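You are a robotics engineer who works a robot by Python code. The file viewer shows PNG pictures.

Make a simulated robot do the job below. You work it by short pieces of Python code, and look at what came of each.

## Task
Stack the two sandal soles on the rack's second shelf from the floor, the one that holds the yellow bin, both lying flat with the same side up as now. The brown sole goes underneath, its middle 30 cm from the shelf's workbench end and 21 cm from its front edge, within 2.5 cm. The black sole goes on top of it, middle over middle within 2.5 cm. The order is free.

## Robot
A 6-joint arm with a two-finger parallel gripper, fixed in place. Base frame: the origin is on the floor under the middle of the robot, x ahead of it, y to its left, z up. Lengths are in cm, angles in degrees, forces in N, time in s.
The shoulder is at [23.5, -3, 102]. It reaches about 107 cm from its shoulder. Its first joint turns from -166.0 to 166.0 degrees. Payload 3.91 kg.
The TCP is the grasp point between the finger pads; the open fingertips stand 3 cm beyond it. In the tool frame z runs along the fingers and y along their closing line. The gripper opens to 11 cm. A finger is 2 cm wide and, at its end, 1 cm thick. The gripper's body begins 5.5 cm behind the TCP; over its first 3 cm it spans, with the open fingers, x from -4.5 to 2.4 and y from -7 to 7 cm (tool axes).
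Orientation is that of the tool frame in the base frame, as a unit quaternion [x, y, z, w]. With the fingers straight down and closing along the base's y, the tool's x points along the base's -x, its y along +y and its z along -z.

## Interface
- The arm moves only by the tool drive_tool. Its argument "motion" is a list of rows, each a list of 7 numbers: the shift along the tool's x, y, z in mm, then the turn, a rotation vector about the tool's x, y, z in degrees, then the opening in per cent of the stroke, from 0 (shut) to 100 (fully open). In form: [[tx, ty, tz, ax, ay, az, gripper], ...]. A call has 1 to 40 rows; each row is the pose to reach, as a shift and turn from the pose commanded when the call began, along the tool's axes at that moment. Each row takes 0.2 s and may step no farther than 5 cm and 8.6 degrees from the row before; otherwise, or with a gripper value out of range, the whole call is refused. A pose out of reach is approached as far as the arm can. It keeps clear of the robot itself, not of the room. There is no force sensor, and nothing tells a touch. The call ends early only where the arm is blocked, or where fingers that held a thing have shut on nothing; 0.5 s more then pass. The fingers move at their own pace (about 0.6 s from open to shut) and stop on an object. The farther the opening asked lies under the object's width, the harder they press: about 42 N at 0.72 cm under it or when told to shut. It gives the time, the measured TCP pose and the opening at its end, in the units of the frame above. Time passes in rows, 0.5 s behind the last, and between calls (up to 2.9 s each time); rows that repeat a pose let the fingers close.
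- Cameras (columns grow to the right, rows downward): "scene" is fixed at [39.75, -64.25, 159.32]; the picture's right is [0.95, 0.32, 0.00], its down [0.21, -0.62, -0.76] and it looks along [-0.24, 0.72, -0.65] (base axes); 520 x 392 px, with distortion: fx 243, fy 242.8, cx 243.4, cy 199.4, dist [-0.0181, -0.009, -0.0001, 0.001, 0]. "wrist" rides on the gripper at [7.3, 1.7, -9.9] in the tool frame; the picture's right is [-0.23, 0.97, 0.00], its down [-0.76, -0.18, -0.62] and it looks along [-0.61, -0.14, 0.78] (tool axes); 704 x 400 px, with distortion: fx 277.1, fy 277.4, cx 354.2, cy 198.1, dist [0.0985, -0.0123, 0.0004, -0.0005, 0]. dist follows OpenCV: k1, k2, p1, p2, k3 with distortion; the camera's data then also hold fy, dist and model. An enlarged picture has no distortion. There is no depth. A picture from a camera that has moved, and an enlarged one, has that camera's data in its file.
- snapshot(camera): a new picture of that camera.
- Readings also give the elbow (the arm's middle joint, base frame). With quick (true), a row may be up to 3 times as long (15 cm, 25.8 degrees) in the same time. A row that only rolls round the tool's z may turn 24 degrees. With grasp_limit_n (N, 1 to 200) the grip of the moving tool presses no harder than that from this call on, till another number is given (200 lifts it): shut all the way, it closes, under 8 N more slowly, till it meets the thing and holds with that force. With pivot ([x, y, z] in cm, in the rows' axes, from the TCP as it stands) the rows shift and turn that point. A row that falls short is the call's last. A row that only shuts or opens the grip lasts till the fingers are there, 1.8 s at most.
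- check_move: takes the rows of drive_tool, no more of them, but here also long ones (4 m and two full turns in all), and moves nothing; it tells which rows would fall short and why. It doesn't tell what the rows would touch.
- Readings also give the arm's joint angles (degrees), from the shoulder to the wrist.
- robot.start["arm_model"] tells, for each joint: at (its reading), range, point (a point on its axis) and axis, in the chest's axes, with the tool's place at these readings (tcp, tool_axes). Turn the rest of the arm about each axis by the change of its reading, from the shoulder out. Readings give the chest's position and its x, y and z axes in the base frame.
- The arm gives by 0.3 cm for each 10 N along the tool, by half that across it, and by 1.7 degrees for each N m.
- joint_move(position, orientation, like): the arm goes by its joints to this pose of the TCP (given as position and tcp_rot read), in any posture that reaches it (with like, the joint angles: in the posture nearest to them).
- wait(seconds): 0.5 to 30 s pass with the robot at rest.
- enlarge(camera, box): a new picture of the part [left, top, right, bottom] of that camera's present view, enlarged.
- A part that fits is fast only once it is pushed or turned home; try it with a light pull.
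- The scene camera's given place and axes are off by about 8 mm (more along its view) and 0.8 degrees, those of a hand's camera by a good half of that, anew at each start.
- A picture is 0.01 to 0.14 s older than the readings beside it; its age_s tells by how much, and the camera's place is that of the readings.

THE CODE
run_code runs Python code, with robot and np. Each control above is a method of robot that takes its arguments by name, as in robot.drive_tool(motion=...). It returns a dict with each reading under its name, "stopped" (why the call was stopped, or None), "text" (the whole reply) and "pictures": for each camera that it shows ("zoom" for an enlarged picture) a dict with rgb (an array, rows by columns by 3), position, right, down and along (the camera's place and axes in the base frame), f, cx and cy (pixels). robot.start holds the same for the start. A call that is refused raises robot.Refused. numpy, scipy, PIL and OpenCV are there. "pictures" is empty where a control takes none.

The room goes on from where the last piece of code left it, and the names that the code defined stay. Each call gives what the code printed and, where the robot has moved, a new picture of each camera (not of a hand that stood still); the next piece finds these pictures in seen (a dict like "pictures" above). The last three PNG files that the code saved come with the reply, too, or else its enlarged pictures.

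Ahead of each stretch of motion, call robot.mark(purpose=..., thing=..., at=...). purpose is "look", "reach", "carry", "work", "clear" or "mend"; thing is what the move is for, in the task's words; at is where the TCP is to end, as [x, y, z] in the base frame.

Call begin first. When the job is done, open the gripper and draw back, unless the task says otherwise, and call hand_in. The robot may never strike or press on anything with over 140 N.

Request:
begin()

```text
The code runs in /workdir/runs/start0.
time_s: 0.0
position: [31.16, 40.56, 107.71]
tcp_rot: [0.005, 1.0, 0.001, 0.0]
width: 10.99
joint angles: [-80.0, 0.3, 0.0, 118.0, 0.0, 61.5, 80.6]
elbow: [24.21, 1.36, 144.94]
chest position: [23.5, -0.08, 101.92]
chest axes: [[1.0, 0.0, -0.0001], [0.0, 1.0, -0.0001], [0.0001, 0.0001, 1.0]]
at 0 s; pictures: scene, wrist
```

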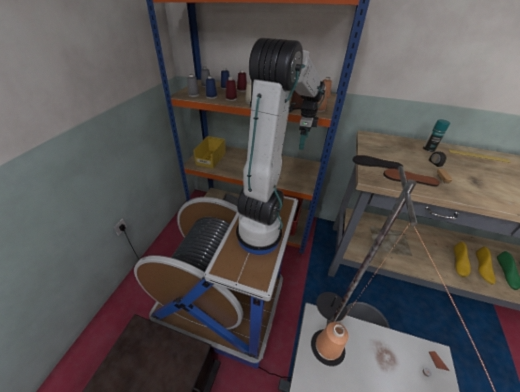

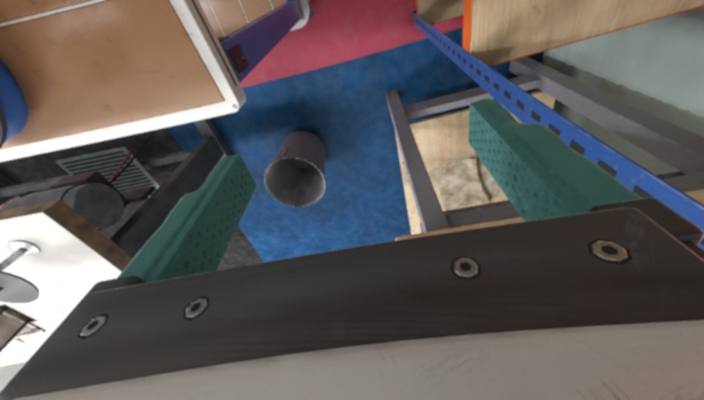

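```python
import json
s=robot.start
for k,v in s.items():
    if k!='pictures': print(k,':',v)
for c,p in s['pictures'].items():
    print(c,{k:(v if k!='rgb' else v.shape) for k,v in p.items()})
from PIL import Image
Image.fromarray(s['pictures']['scene']['rgb']).resize((1560,1176),Image.BICUBIC).save('scene0.png')
z1=robot.enlarge(camera='scene',box=[340,120,470,218])
z2=robot.enlarge(camera='scene',box=[160,90,360,240])
print(z1['text'])
print({k:(v if k!='rgb' else v.shape) for k,v in z1['pictures']['zoom'].items()})
Image.fromarray(z1['pictures']['zoom']['rgb']).save('z1.png')
Image.fromarray(z2['pictures']['zoom']['rgb']).save('z2.png')
```

```text
stopped : None
text : time_s: 0.0
position: [31.16, 40.56, 107.71]
tcp_rot: [0.005, 1.0, 0.001, 0.0]
width: 10.99
joint angles: [-80.0, 0.3, 0.0, 118.0, 0.0, 61.5, 80.6]
elbow: [24.21, 1.36, 144.94]
chest position: [23.5, -0.08, 101.92]
chest axes: [[1.0, 0.0, -0.0001], [0.0, 1.0, -0.0001], [0.0001, 0.0001, 1.0]]
time_s : 0.0
position : [31.16, 40.56, 107.71]
tcp_rot : [0.005, 1.0, 0.001, 0.0]
width : 10.99
joint angles : [-80.0, 0.3, 0.0, 118.0, 0.0, 61.5, 80.6]
elbow : [24.21, 1.36, 144.94]
chest position : [23.5, -0.08, 101.92]
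chest axes : [[1.0, 0.0, -0.0001], [0.0, 1.0, -0.0001], [0.0001, 0.0001, 1.0]]
arm_model : {'at': [-80.03, 0.35, 0.0, 118.01, 0.0, 61.49, 80.62], 'range': [[-164.0, 164.0], [-84.0, 118.0], [0.0, 0.0], [2.0, 147.0], [-164.0, 164.0], [-115.0, 115.0], [-172.0, 172.0]], 'point': [[-0.01, -3.01, -14.99], [-0.01, -3.01, 0.01], [0.0, -2.93, 12.91], [0.75, 1.32, 42.98], [3.19, 15.19, 40.09], [7.65, 40.53, 26.21], [7.65, 40.55, 19.21]], 'axis': [[0.0001, 0.0001, -1.0], [-0.9849, 0.1732, -0.0001], [0.0, 0.0, 0.0], [-0.9849, 0.1732, -0.0001], [0.1525, 0.8667, -0.4749], [-0.9849, 0.1732, -0.0001], [0.0005, 0.0026, -1.0]], 'slides': [False, False, False, False, False, False, False], 'tcp': [7.66, 40.58, 5.71], 'tool_axes': [[-0.9999, 0.0103, -0.0005], [0.0103, 0.9999, 0.0027], [0.0005, 0.0026, -1.0]]}
scene {'position': array([ 39.75, -64.25, 159.32]), 'right': array([0.9484, 0.3172, 0.    ]), 'down': array([ 0.2063, -0.6168, -0.7596]), 'along': array([-0.2409,  0.7204, -0.6504]), 'f': 243.0, 'cx': 243.4, 'cy': 199.4, 'fy': 242.8, 'dist': array([-0.0181, -0.009 , -0.0001,  0.001 ,  0.    ]), 'model': 'radial', 'age_s': 0.046, 'rgb': (392, 520, 3)}
wrist {'position': array([ 23.73,  42.26, 117.44]), 'right': array([0.2387, 0.9711, 0.0026]), 'down': array([ 0.7587, -0.1881,  0.6237]), 'along': array([ 0.6062, -0.1469, -0.7816]), 'f': 277.1, 'cx': 354.2, 'cy': 198.1, 'fy': 277.4, 'dist': array([ 0.0985, -0.0123,  0.0004, -0.0005,  0.    ]), 'model': 'radial', 'age_s': 0.035, 'rgb': (400, 704, 3)}
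3.83 times; it has an f, cx and cy of its own
{'position': array([ 39.75, -64.25, 159.32]), 'right': array([0.9484, 0.3172, 0.    ]), 'down': array([ 0.2063, -0.6168, -0.7596]), 'along': array([-0.2409,  0.7204, -0.6504]), 'f': 931.3, 'cx': -370.9, 'cy': 315.6, 'age_s': 0.046, 'rgb': (392, 520, 3)}
at 0 s; pictures: scene0.png, z1.png, z2.png
```

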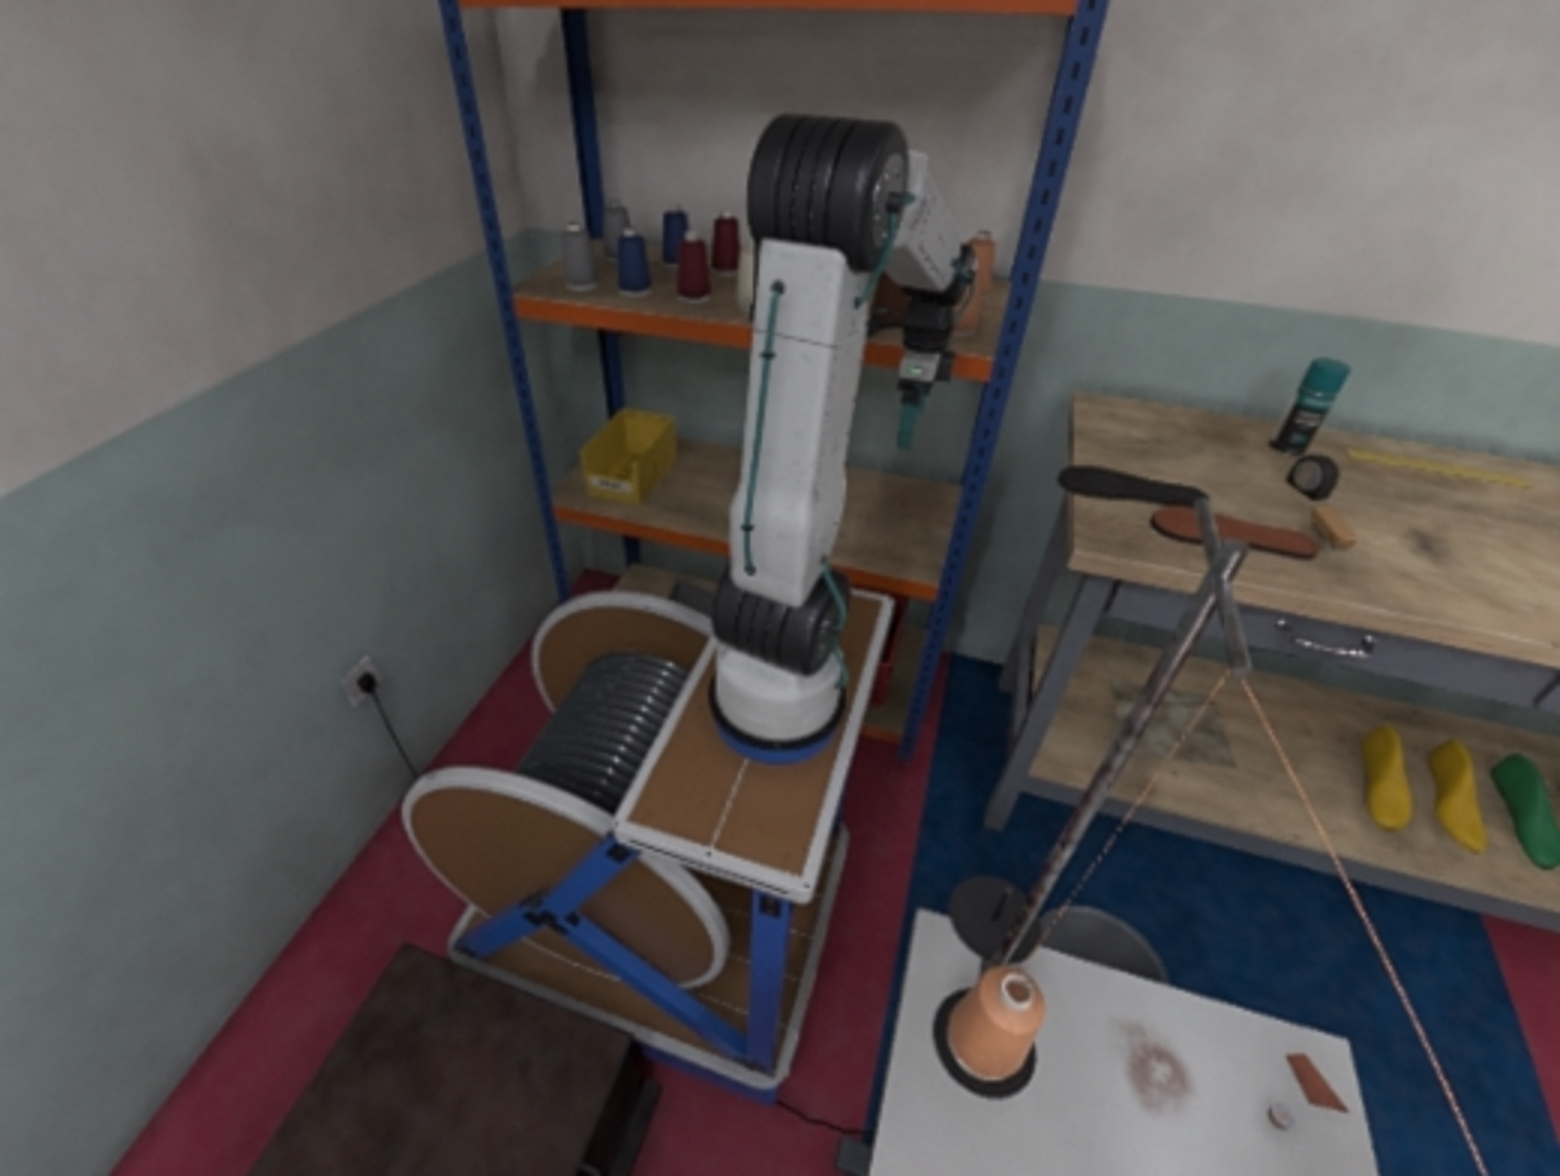

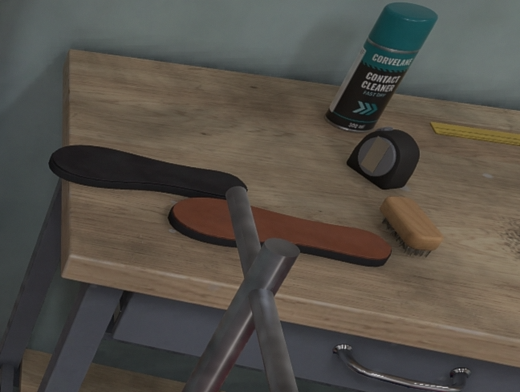

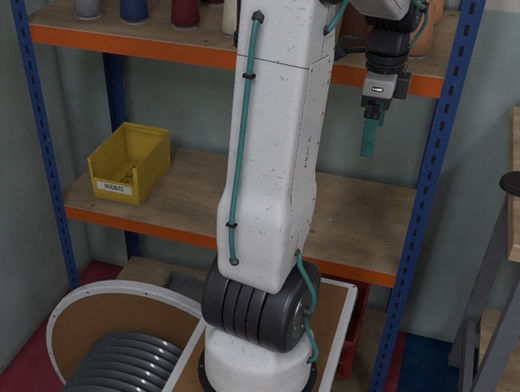

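```python
import cv2
from scipy.spatial.transform import Rotation as R
def ray(p,u,v):
    if 'dist' in p and p.get('dist') is not None:
        K=np.array([[p['f'],0,p['cx']],[0,p.get('fy',p['f']),p['cy']],[0,0,1.]])
        x,y=cv2.undistortPoints(np.array([[[u,v]]],float),K,np.array(p['dist'],float))[0,0]
    else:
        x=(u-p['cx'])/p['f']; y=(v-p['cy'])/p['f']
    d=np.array(p['along'])+x*np.array(p['right'])+y*np.array(p['down'])
    return np.array(p['position'],float),d/np.linalg.norm(d)
def hit(p,u,v,val,ax=2):
    o,d=ray(p,u,v); return o+d*(val-o[ax])/d[ax]
def proj(p,P):
    P=np.atleast_2d(np.array(P,float))-np.array(p['position'])
    c=np.stack([P@np.array(p['right']),P@np.array(p['down']),P@np.array(p['along'])],1)
    K=np.array([[p['f'],0,p['cx']],[0,p.get('fy',p['f']),p['cy']],[0,0,1.]])
    dist=np.array(p['dist'],float) if 'dist' in p else np.zeros(5)
    return cv2.projectPoints(c,np.zeros(3),np.zeros(3),K,dist)[0][:,0]
def tri(*obs):
    A=np.zeros((3,3));b=np.zeros(3);rs=[]
    for p,u,v in obs:
        o,d=ray(p,u,v);M=np.eye(3)-np.outer(d,d);A+=M;b+=M@o;rs.append((o,M))
    X=np.linalg.solve(A,b)
    return X,[float(np.linalg.norm(M@(X-o))) for o,M in rs]
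def zoom(cam,box,name=None,scale=2):
    z=robot.enlarge(camera=cam,box=box)['pictures']['zoom']
    if name:
        im=Image.fromarray(z['rgb']); im.resize((im.width*scale,im.height*scale),Image.BICUBIC).save(name)
    return z
np.set_printoptions(precision=2,suppress=True)
S0=s['pictures']['scene'];W0=s['pictures']['wrist']
Image.fromarray(W0['rgb']).resize((1408,800),Image.BICUBIC).save('w0.png')
zw1=zoom('wrist',[370,0,704,190],'zw1.png')
zs3=zoom('scene',[345,140,445,215],'zs3.png',3)
```

```text
at 0 s; pictures: w0.png, zw1.png, zs3.png
```

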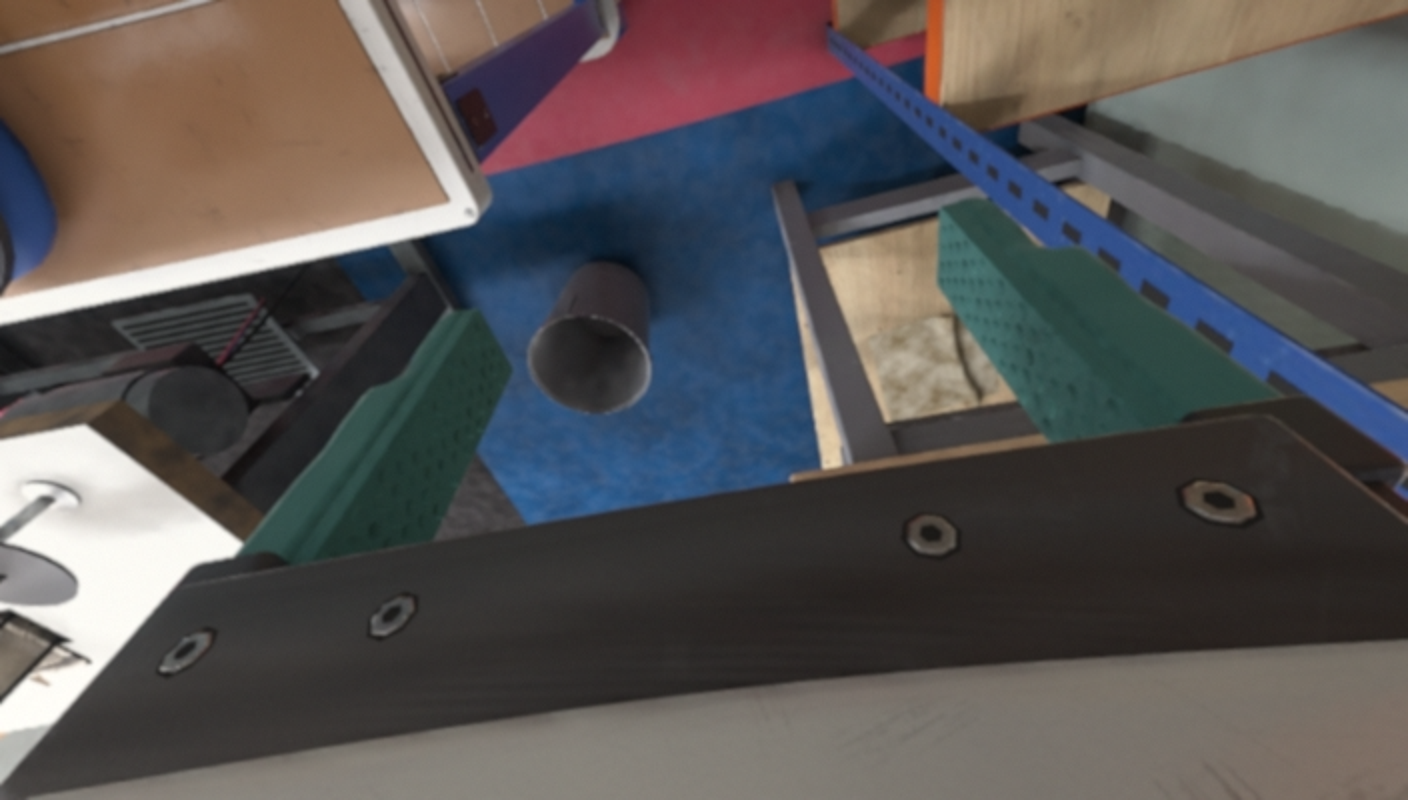

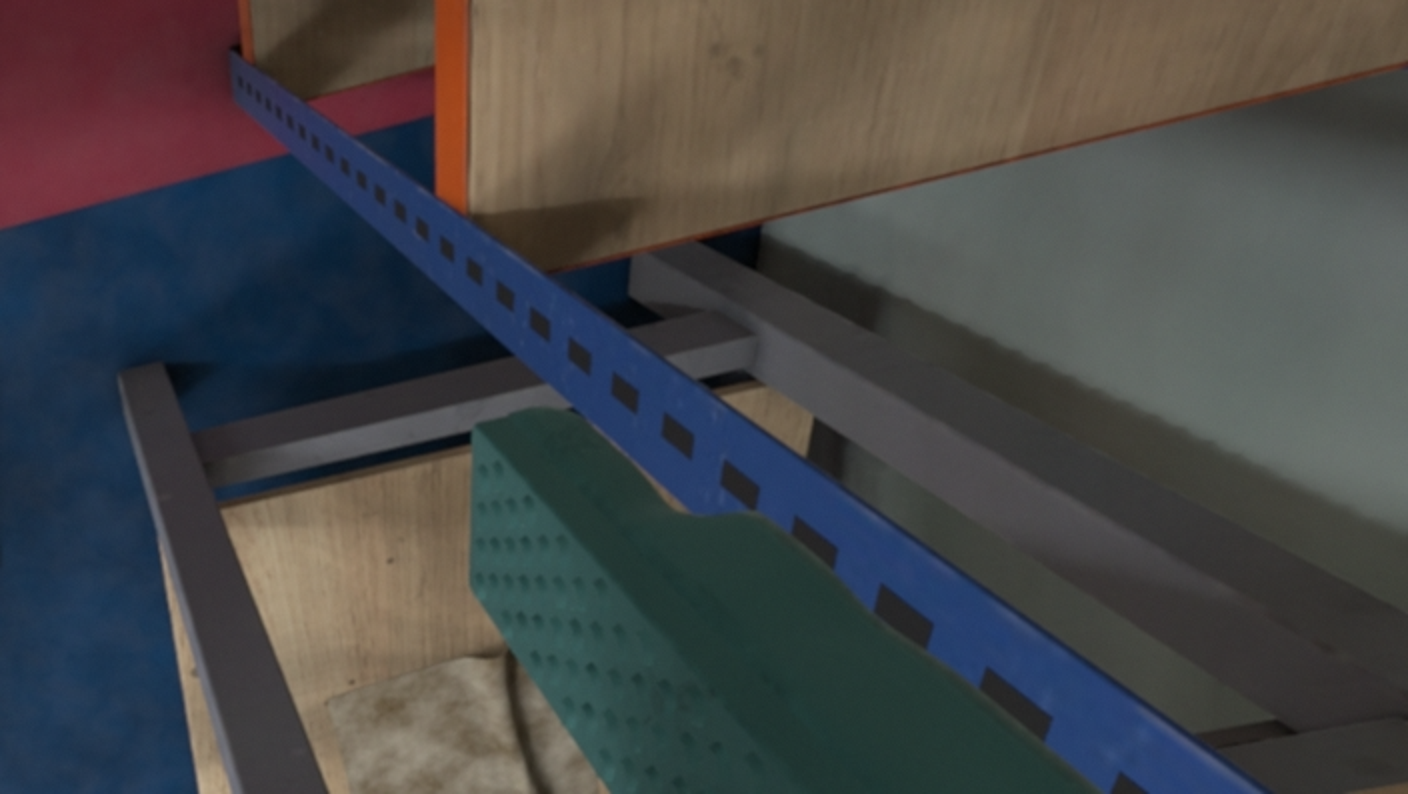

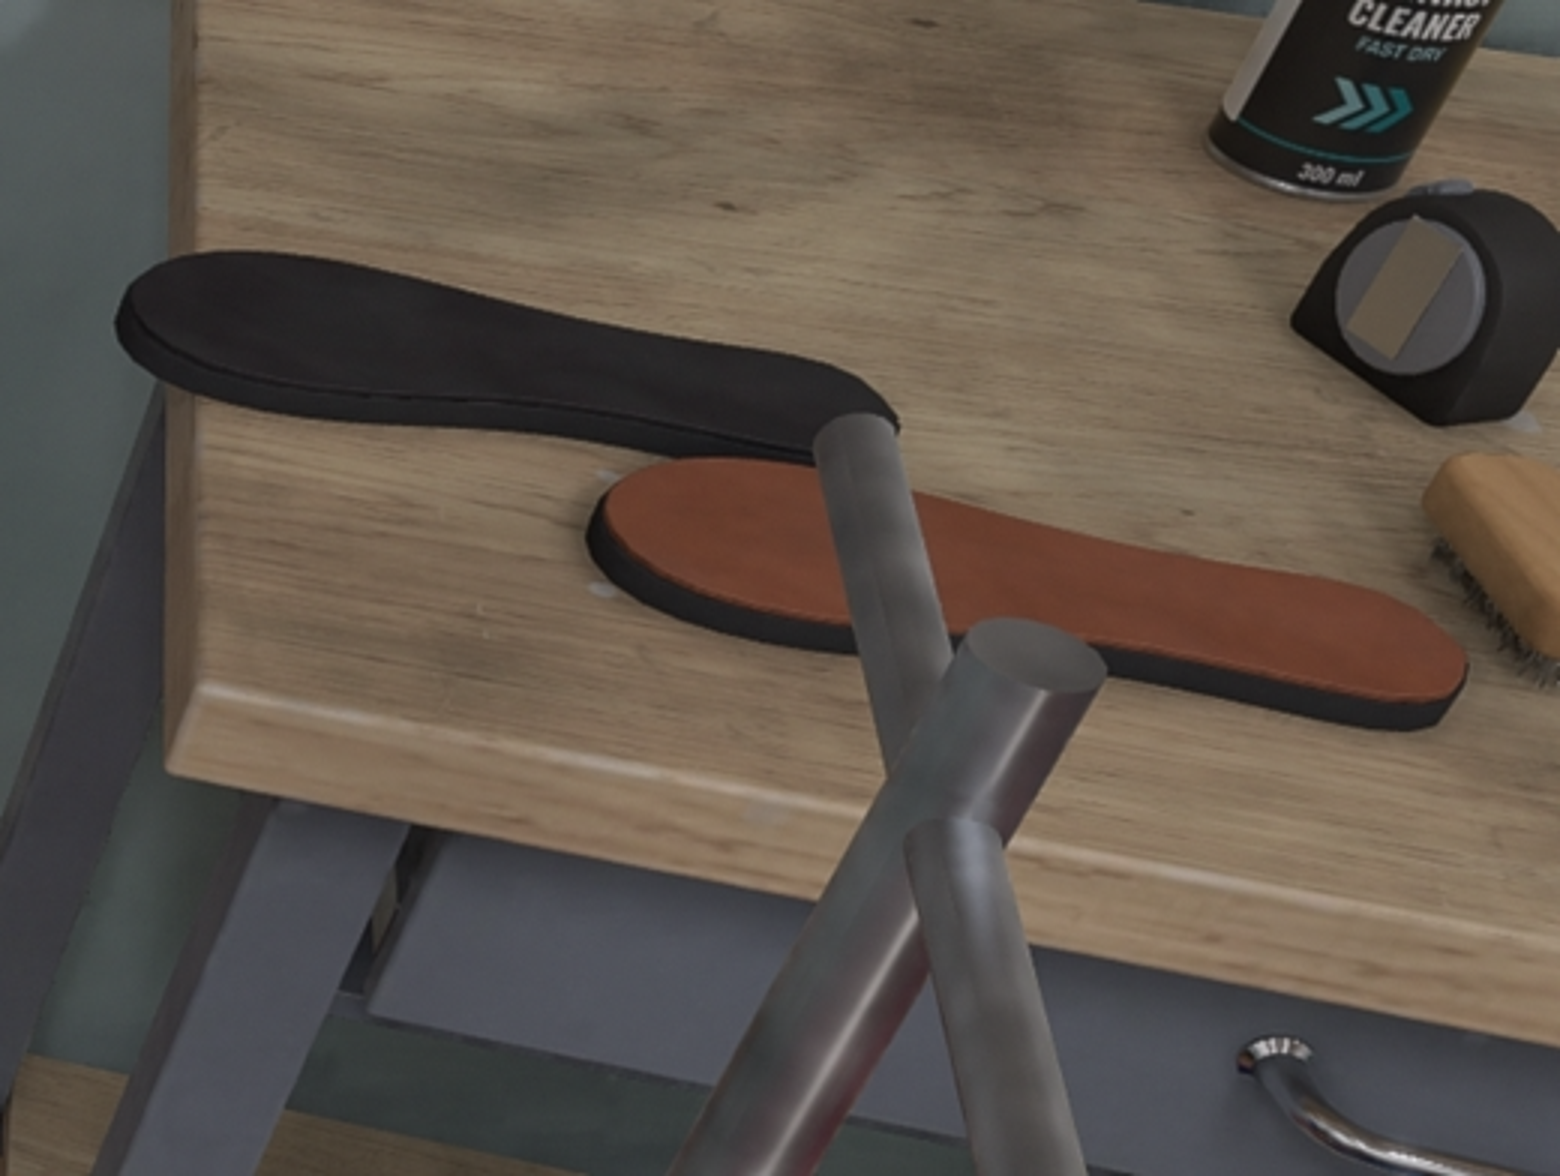

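```python
zs4=zoom('scene',[270,150,370,290],'zs4.png',3)
zs5=zoom('scene',[260,70,360,205],'zs5.png',3)
zw2=zoom('wrist',[370,170,570,280],'zw2.png',2)
```

```text
at 0 s; pictures: zs4.png, zs5.png, zw2.png
```

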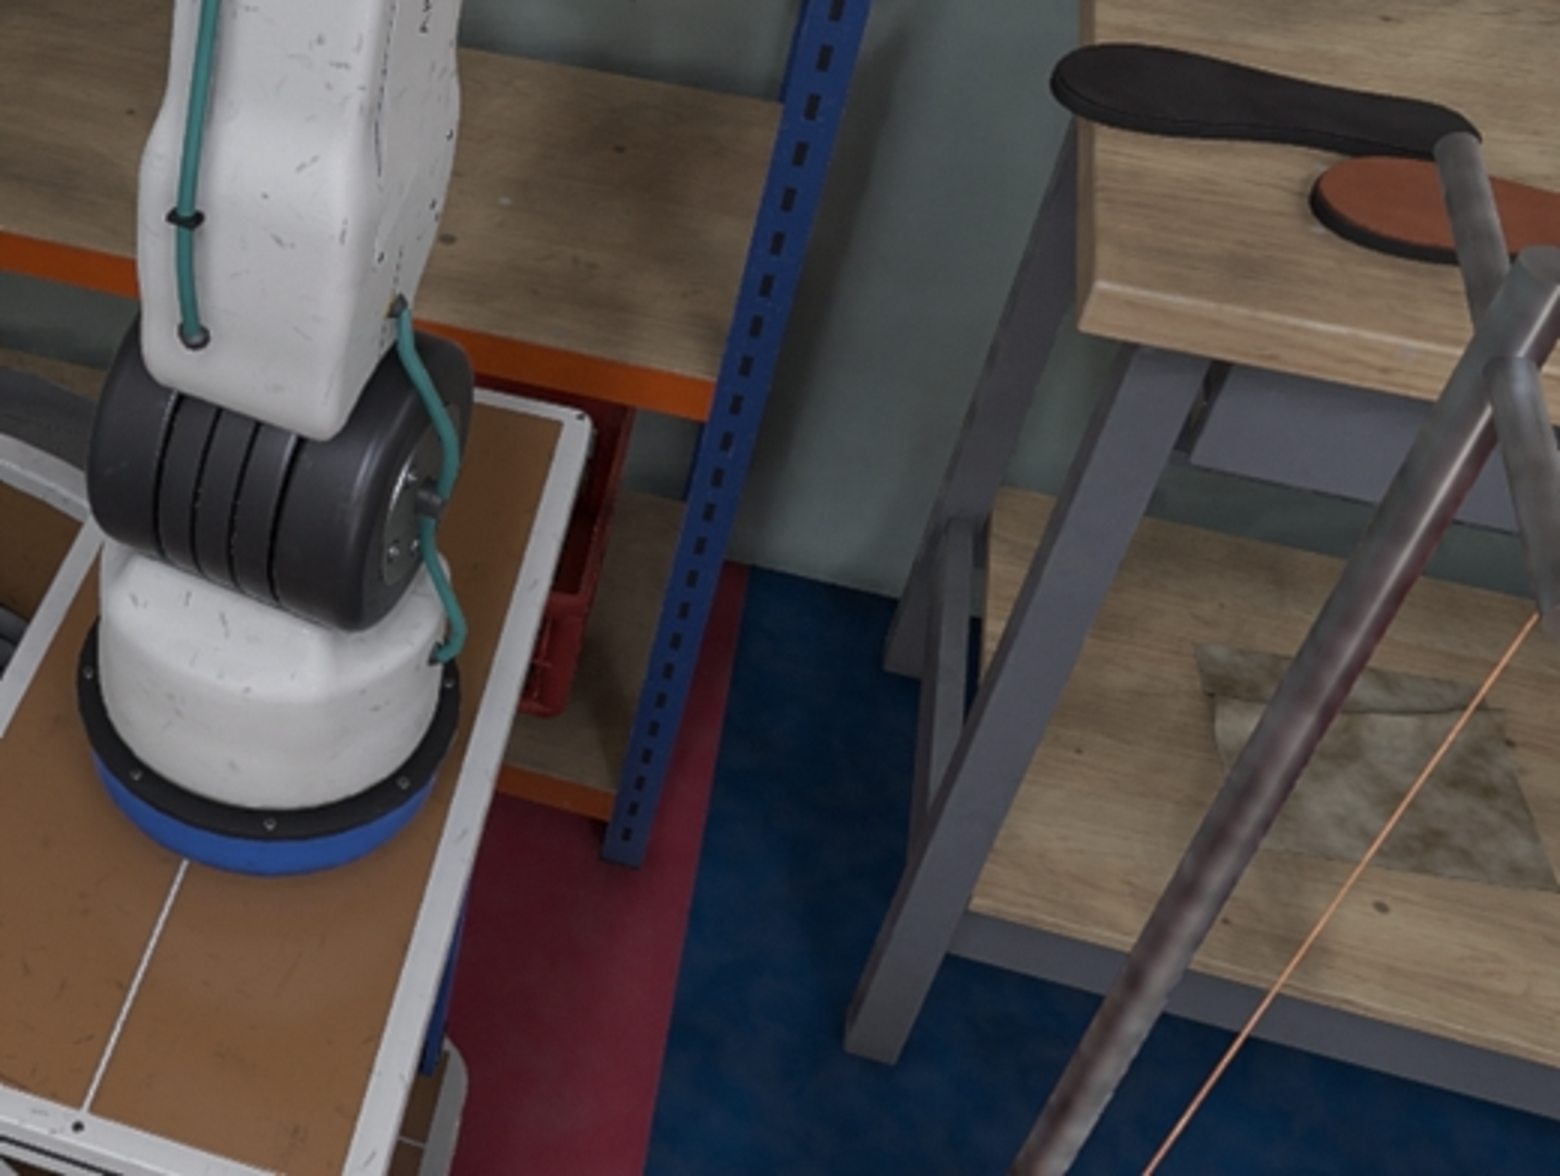

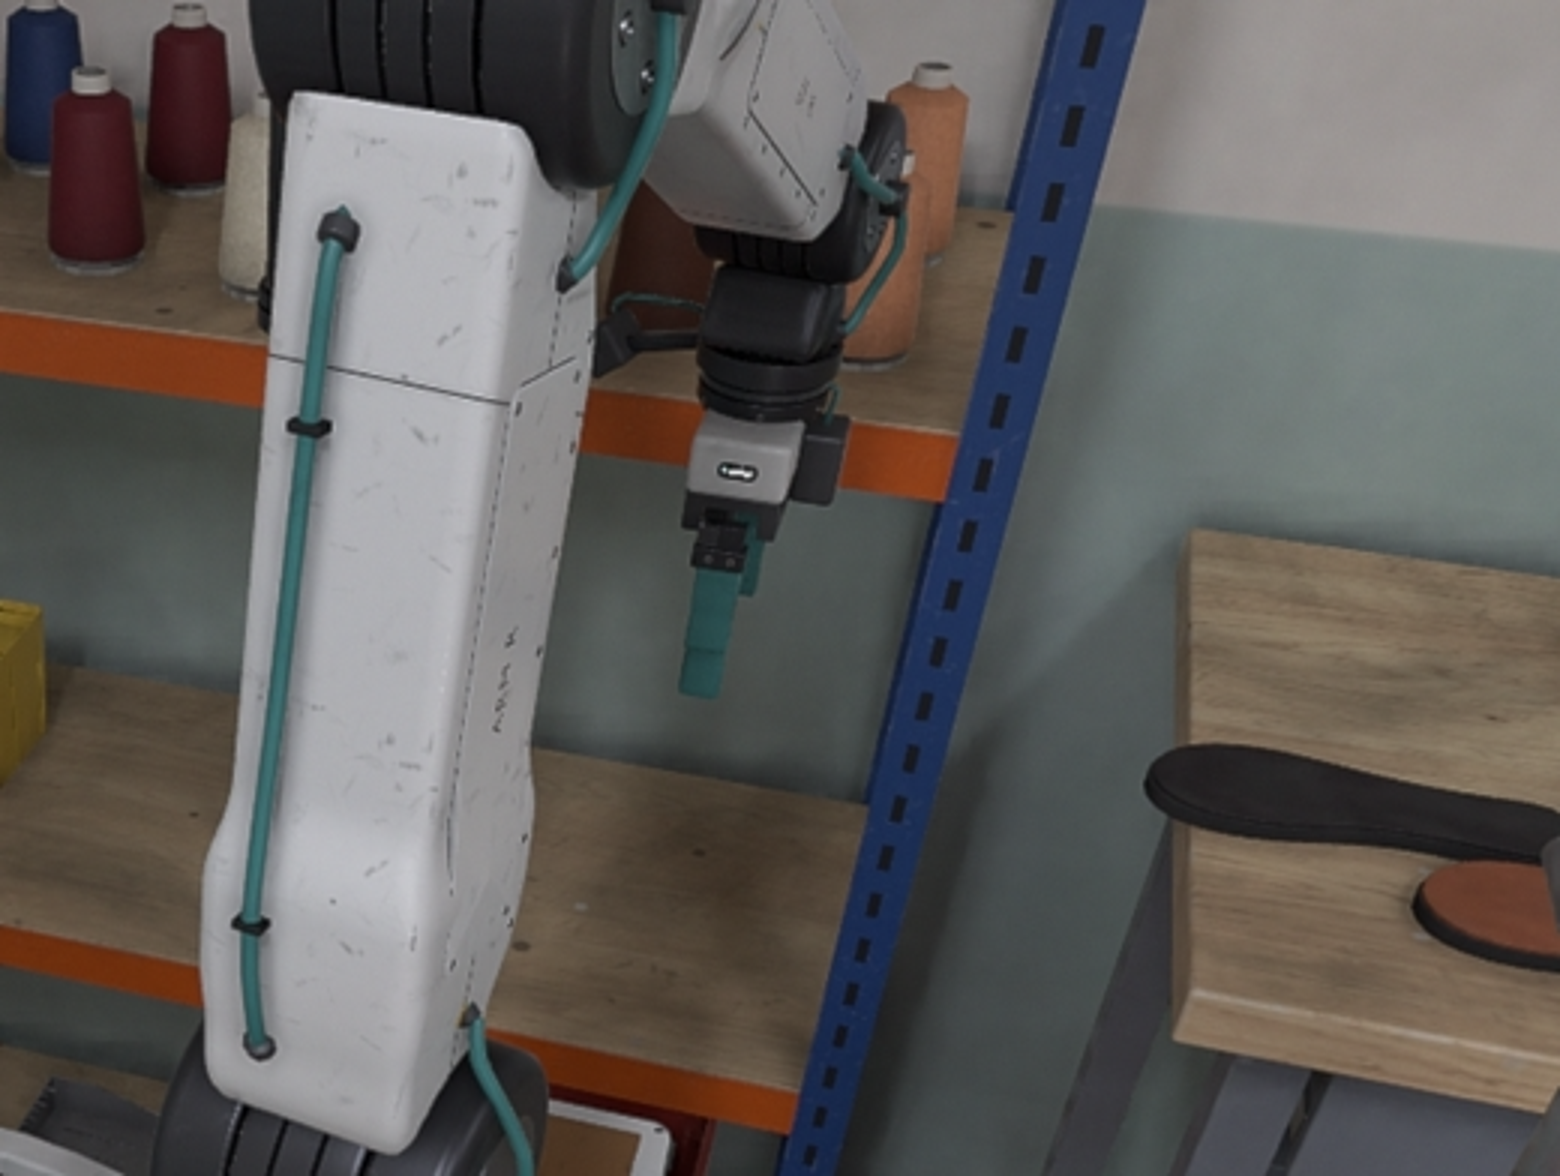

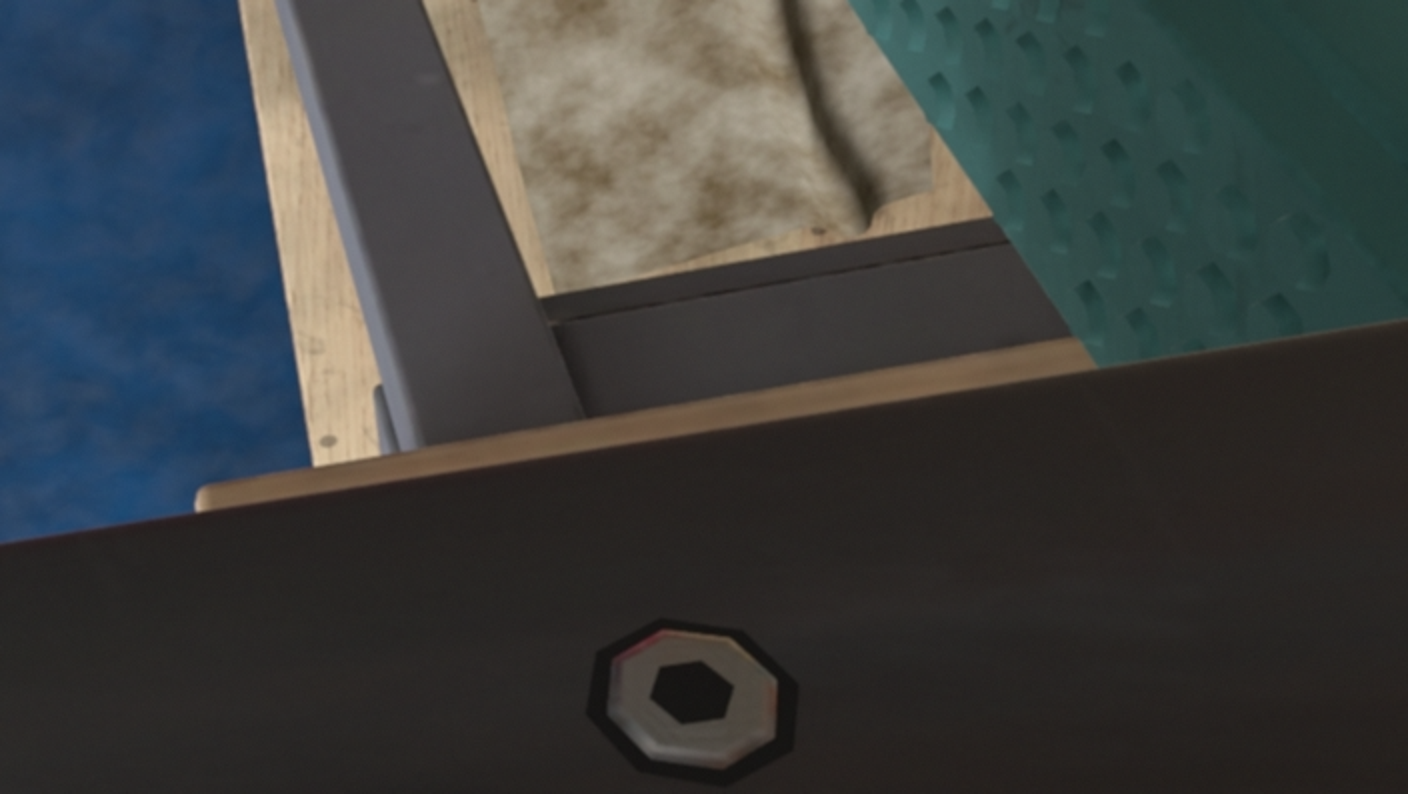

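```python
def O(p,U,V,sc): return (p,(U+.5)/sc-.5,(V+.5)/sc-.5)
print('bench corner bottom',tri(O(zs3,166,771,3),O(zw2,197,488,2)))
print('bench leg foot',tri(O(zs4,845,1050,3),O(zw1,121,374,2)), hit(*O(zs4,845,1050,3),0), hit(*O(zw1,121,374,2),0))
print('bench rear leg foot',tri(O(zs4,885,668,3),O(zw1,630,258,2)), hit(*O(zs4,885,668,3),0), hit(*O(zw1,630,258,2),0))
print('post foot left',tri(O(zs4,603,858,3),O(zw1,231,48,2)), hit(*O(zs4,603,858,3),0), hit(*O(zw1,231,48,2),0))
print('post foot right',tri(O(zs4,641,867,3),O(zw1,233,98,2)), hit(*O(zs4,641,867,3),0), hit(*O(zw1,233,98,2),0))
print('shelf top at post',tri(O(zs4,717,381,3),O(zw1,469,217,2)))
print('shelf beam bottom at post',tri(O(zs4,708,421,3),O(zw1,436,194,2)))
print('stand corner screw',tri(O(zs4,581,415,3),O(W0,469,212,2)))
print('knot',tri(O(zs4,1381,907,3),O(zw2,328,441,2)))
print('knot2',tri(O(zs4,1510,743,3),O(zw2,819,231,2)))
# fingertip
print(proj(zs5,[[31.16,40.56-6,104.71],[31.16,40.56+6,104.71]])*3+1)
```

```text
bench corner bottom (array([61.33, 41.35, 84.71]), [1.6475093416685318, 1.647509341668542])
bench leg foot (array([65.01, 46.68,  3.33]), [1.9784951093795642, 1.9784951093795617]) [67.52 49.98  0.  ] [64.12 46.32  0.  ]
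bench rear leg foot (array([65.55, 91.79,  4.79]), [2.24534327537229, 2.2453432753722717]) [68.54 98.19  0.  ] [64.94 92.89  0.  ]
post foot left (array([41.69, 59.24,  5.17]), [2.241129059003983, 2.2411290590039976]) [44.02 64.08  0.  ] [40.18 59.58  0.  ]
post foot right (array([45.14, 59.01,  5.46]), [2.2903409231185785, 2.290340923118565]) [47.64 64.17  0.  ] [43.78 59.34  0.  ]
shelf top at post (array([42.  , 60.24, 61.63]), [1.9858180023871004, 1.9858180023871037])
shelf beam bottom at post (array([41.89, 59.95, 57.91]), [2.1162767063252383, 2.116276706325252])
stand corner screw (array([34.19, 25.88, 84.52]), [1.7607762736156864, 1.7607762736156833])
knot (array([96.82, 44.68, 44.04]), [3.2410038211448056, 3.2410038211447847])
knot2 (array([113.37,  78.73,  24.8 ]), [2.0505372000251785, 2.0505372000251745])
[[648.45 718.71]
 [683.4  616.97]]
at 0 s; pictures: none, as the robot has not moved
```

```python
zs6=zoom('scene',[265,92,350,157],'zs6.png',3)
zs7=zoom('scene',[218,192,303,257],'zs7.png',3)
zs8=zoom('scene',[250,35,335,100],'zs8.png',3)
```

```text
at 0 s; pictures: zs6.png, zs7.png, zs8.png
```

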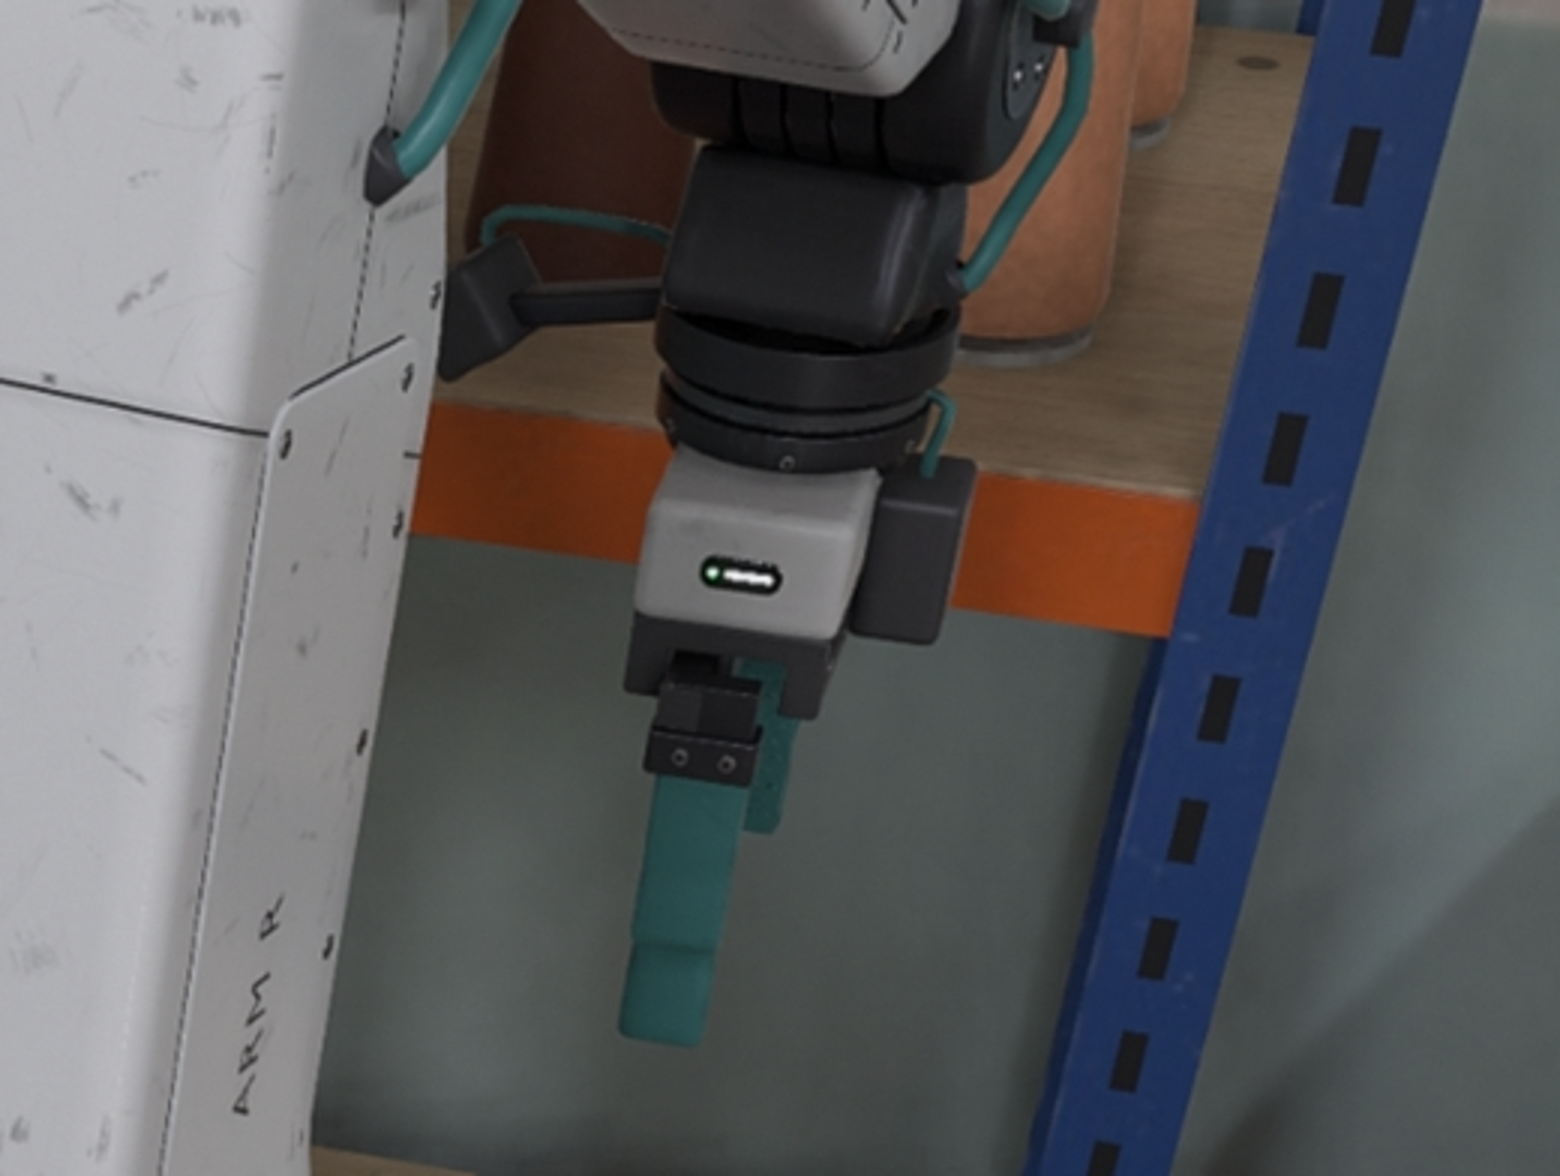

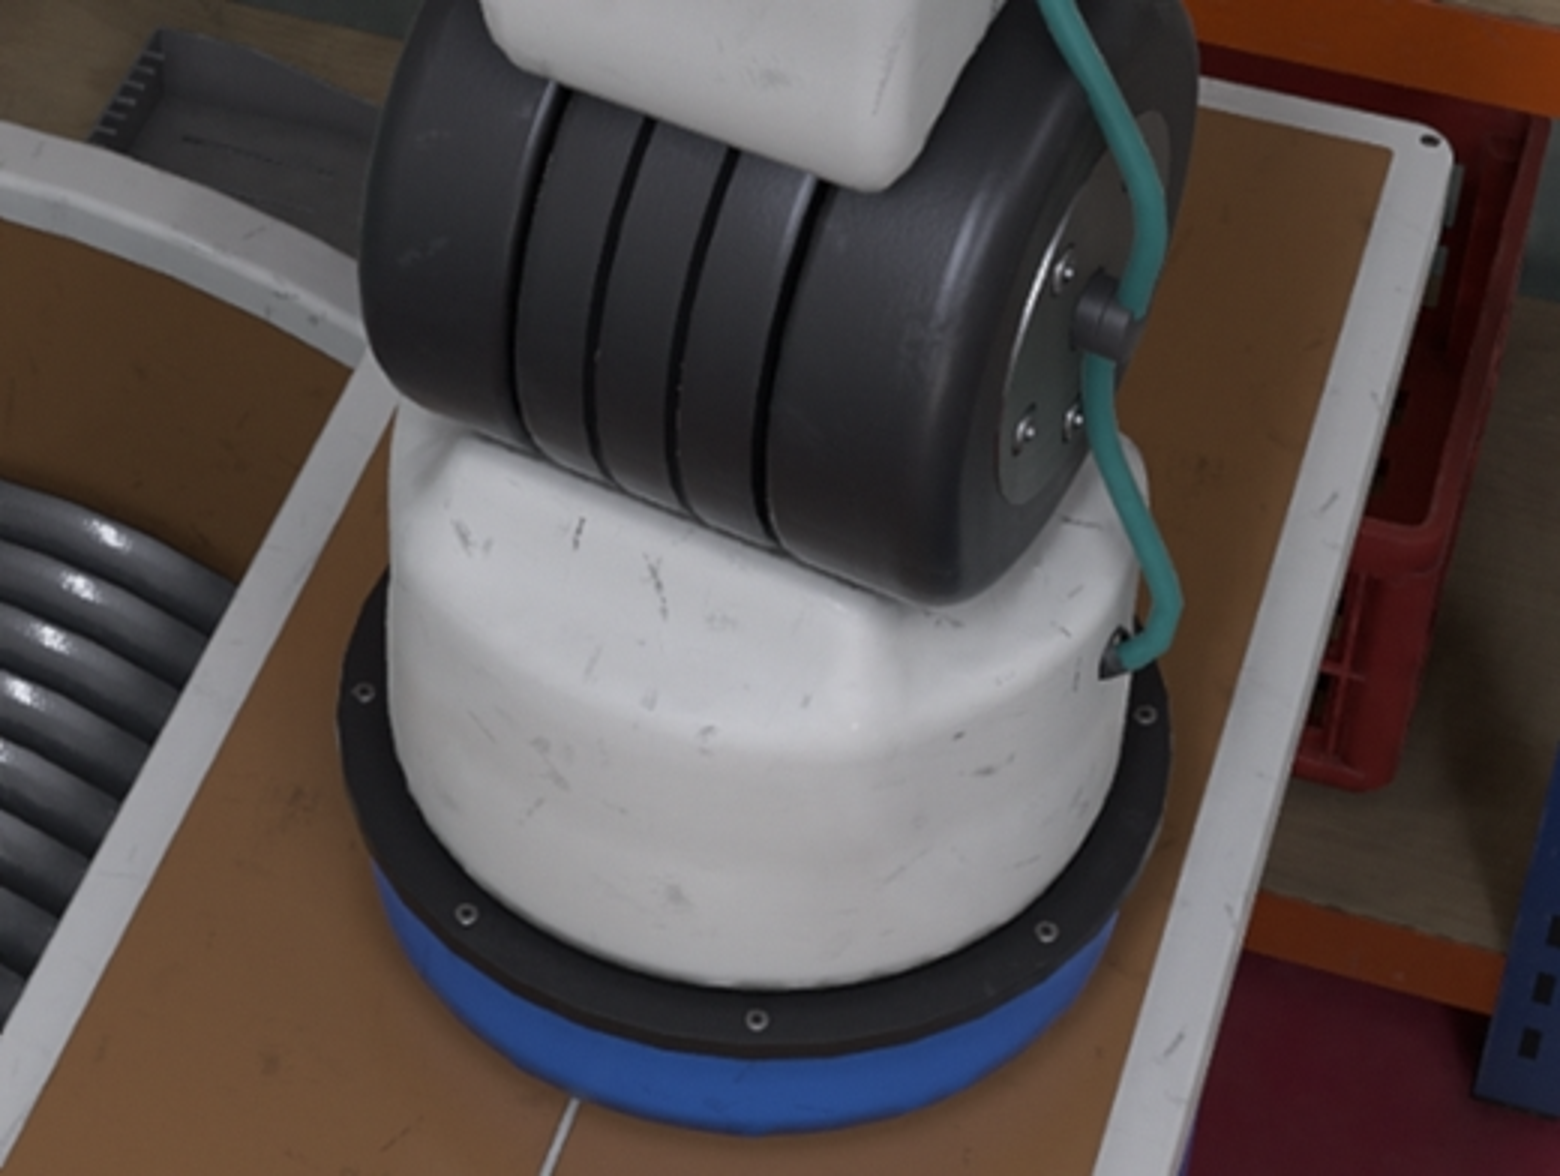

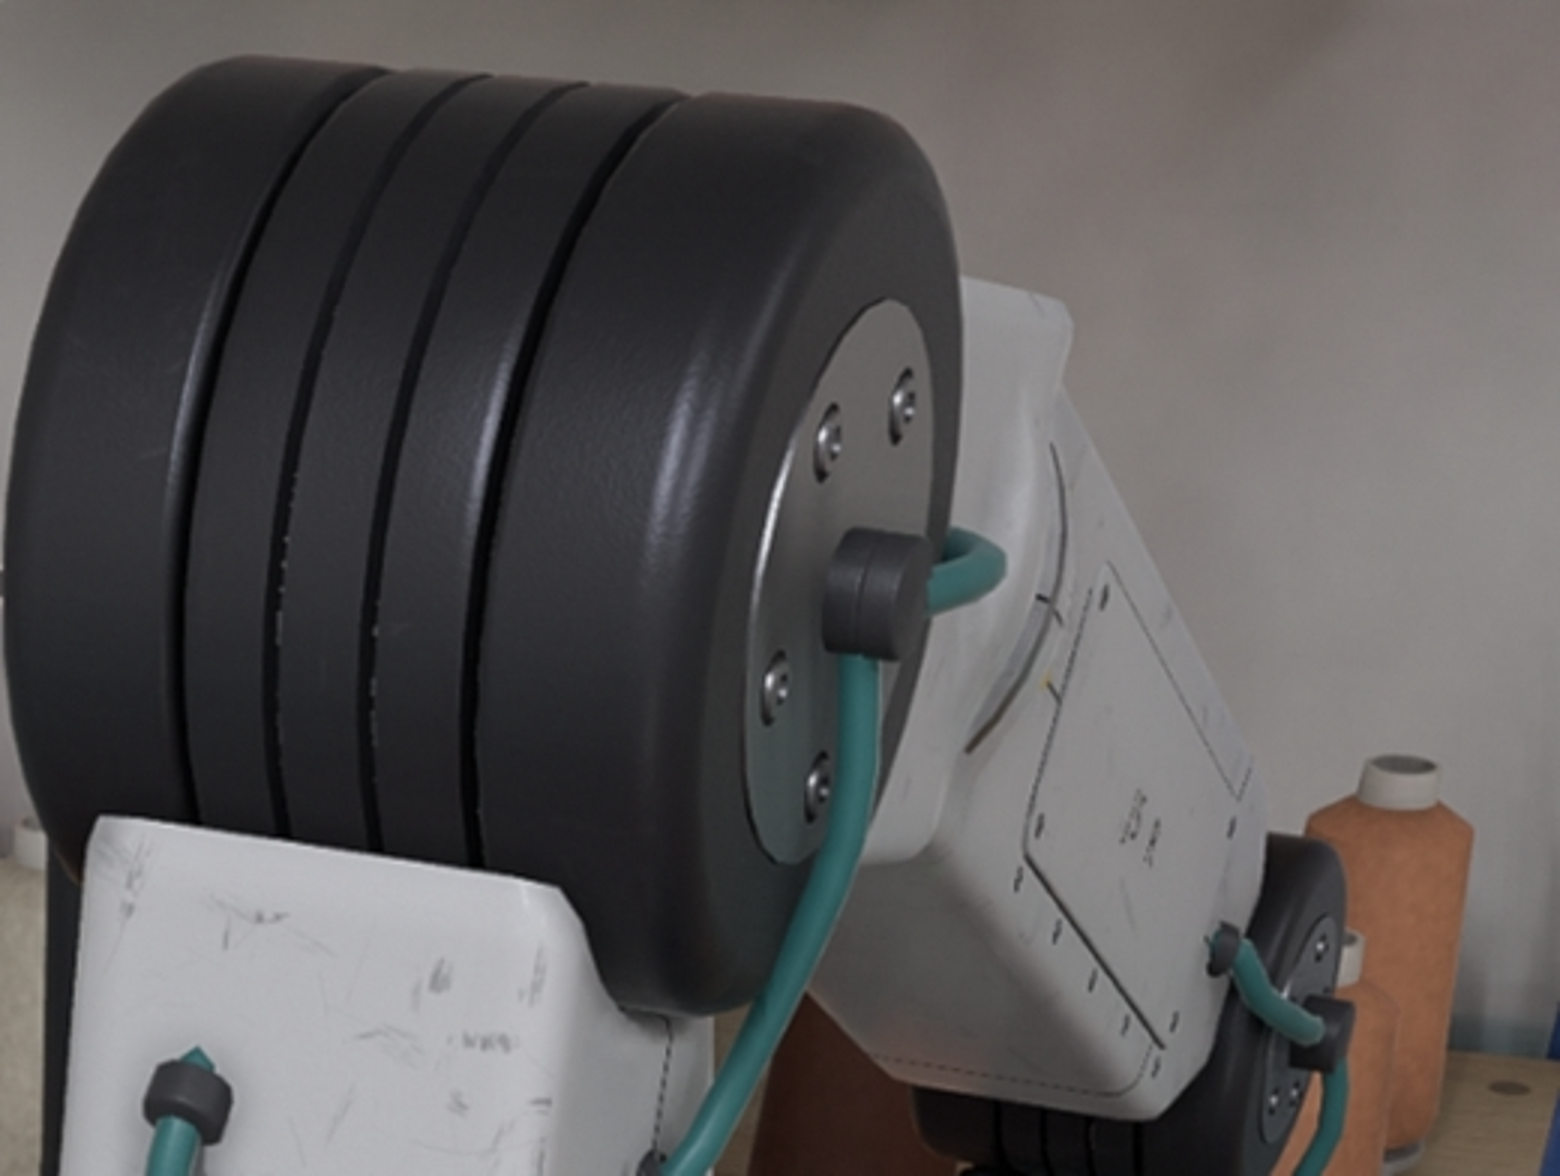

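```python
zs9=zoom('scene',[110,0,390,211],'zs9.png',3)
zw3=zoom('wrist',[130,130,330,270],'zw3.png',2)
zw4=zoom('wrist',[430,85,650,225],'zw4.png',2)
```

```text
at 0 s; pictures: zs9.png, zw3.png, zw4.png
```

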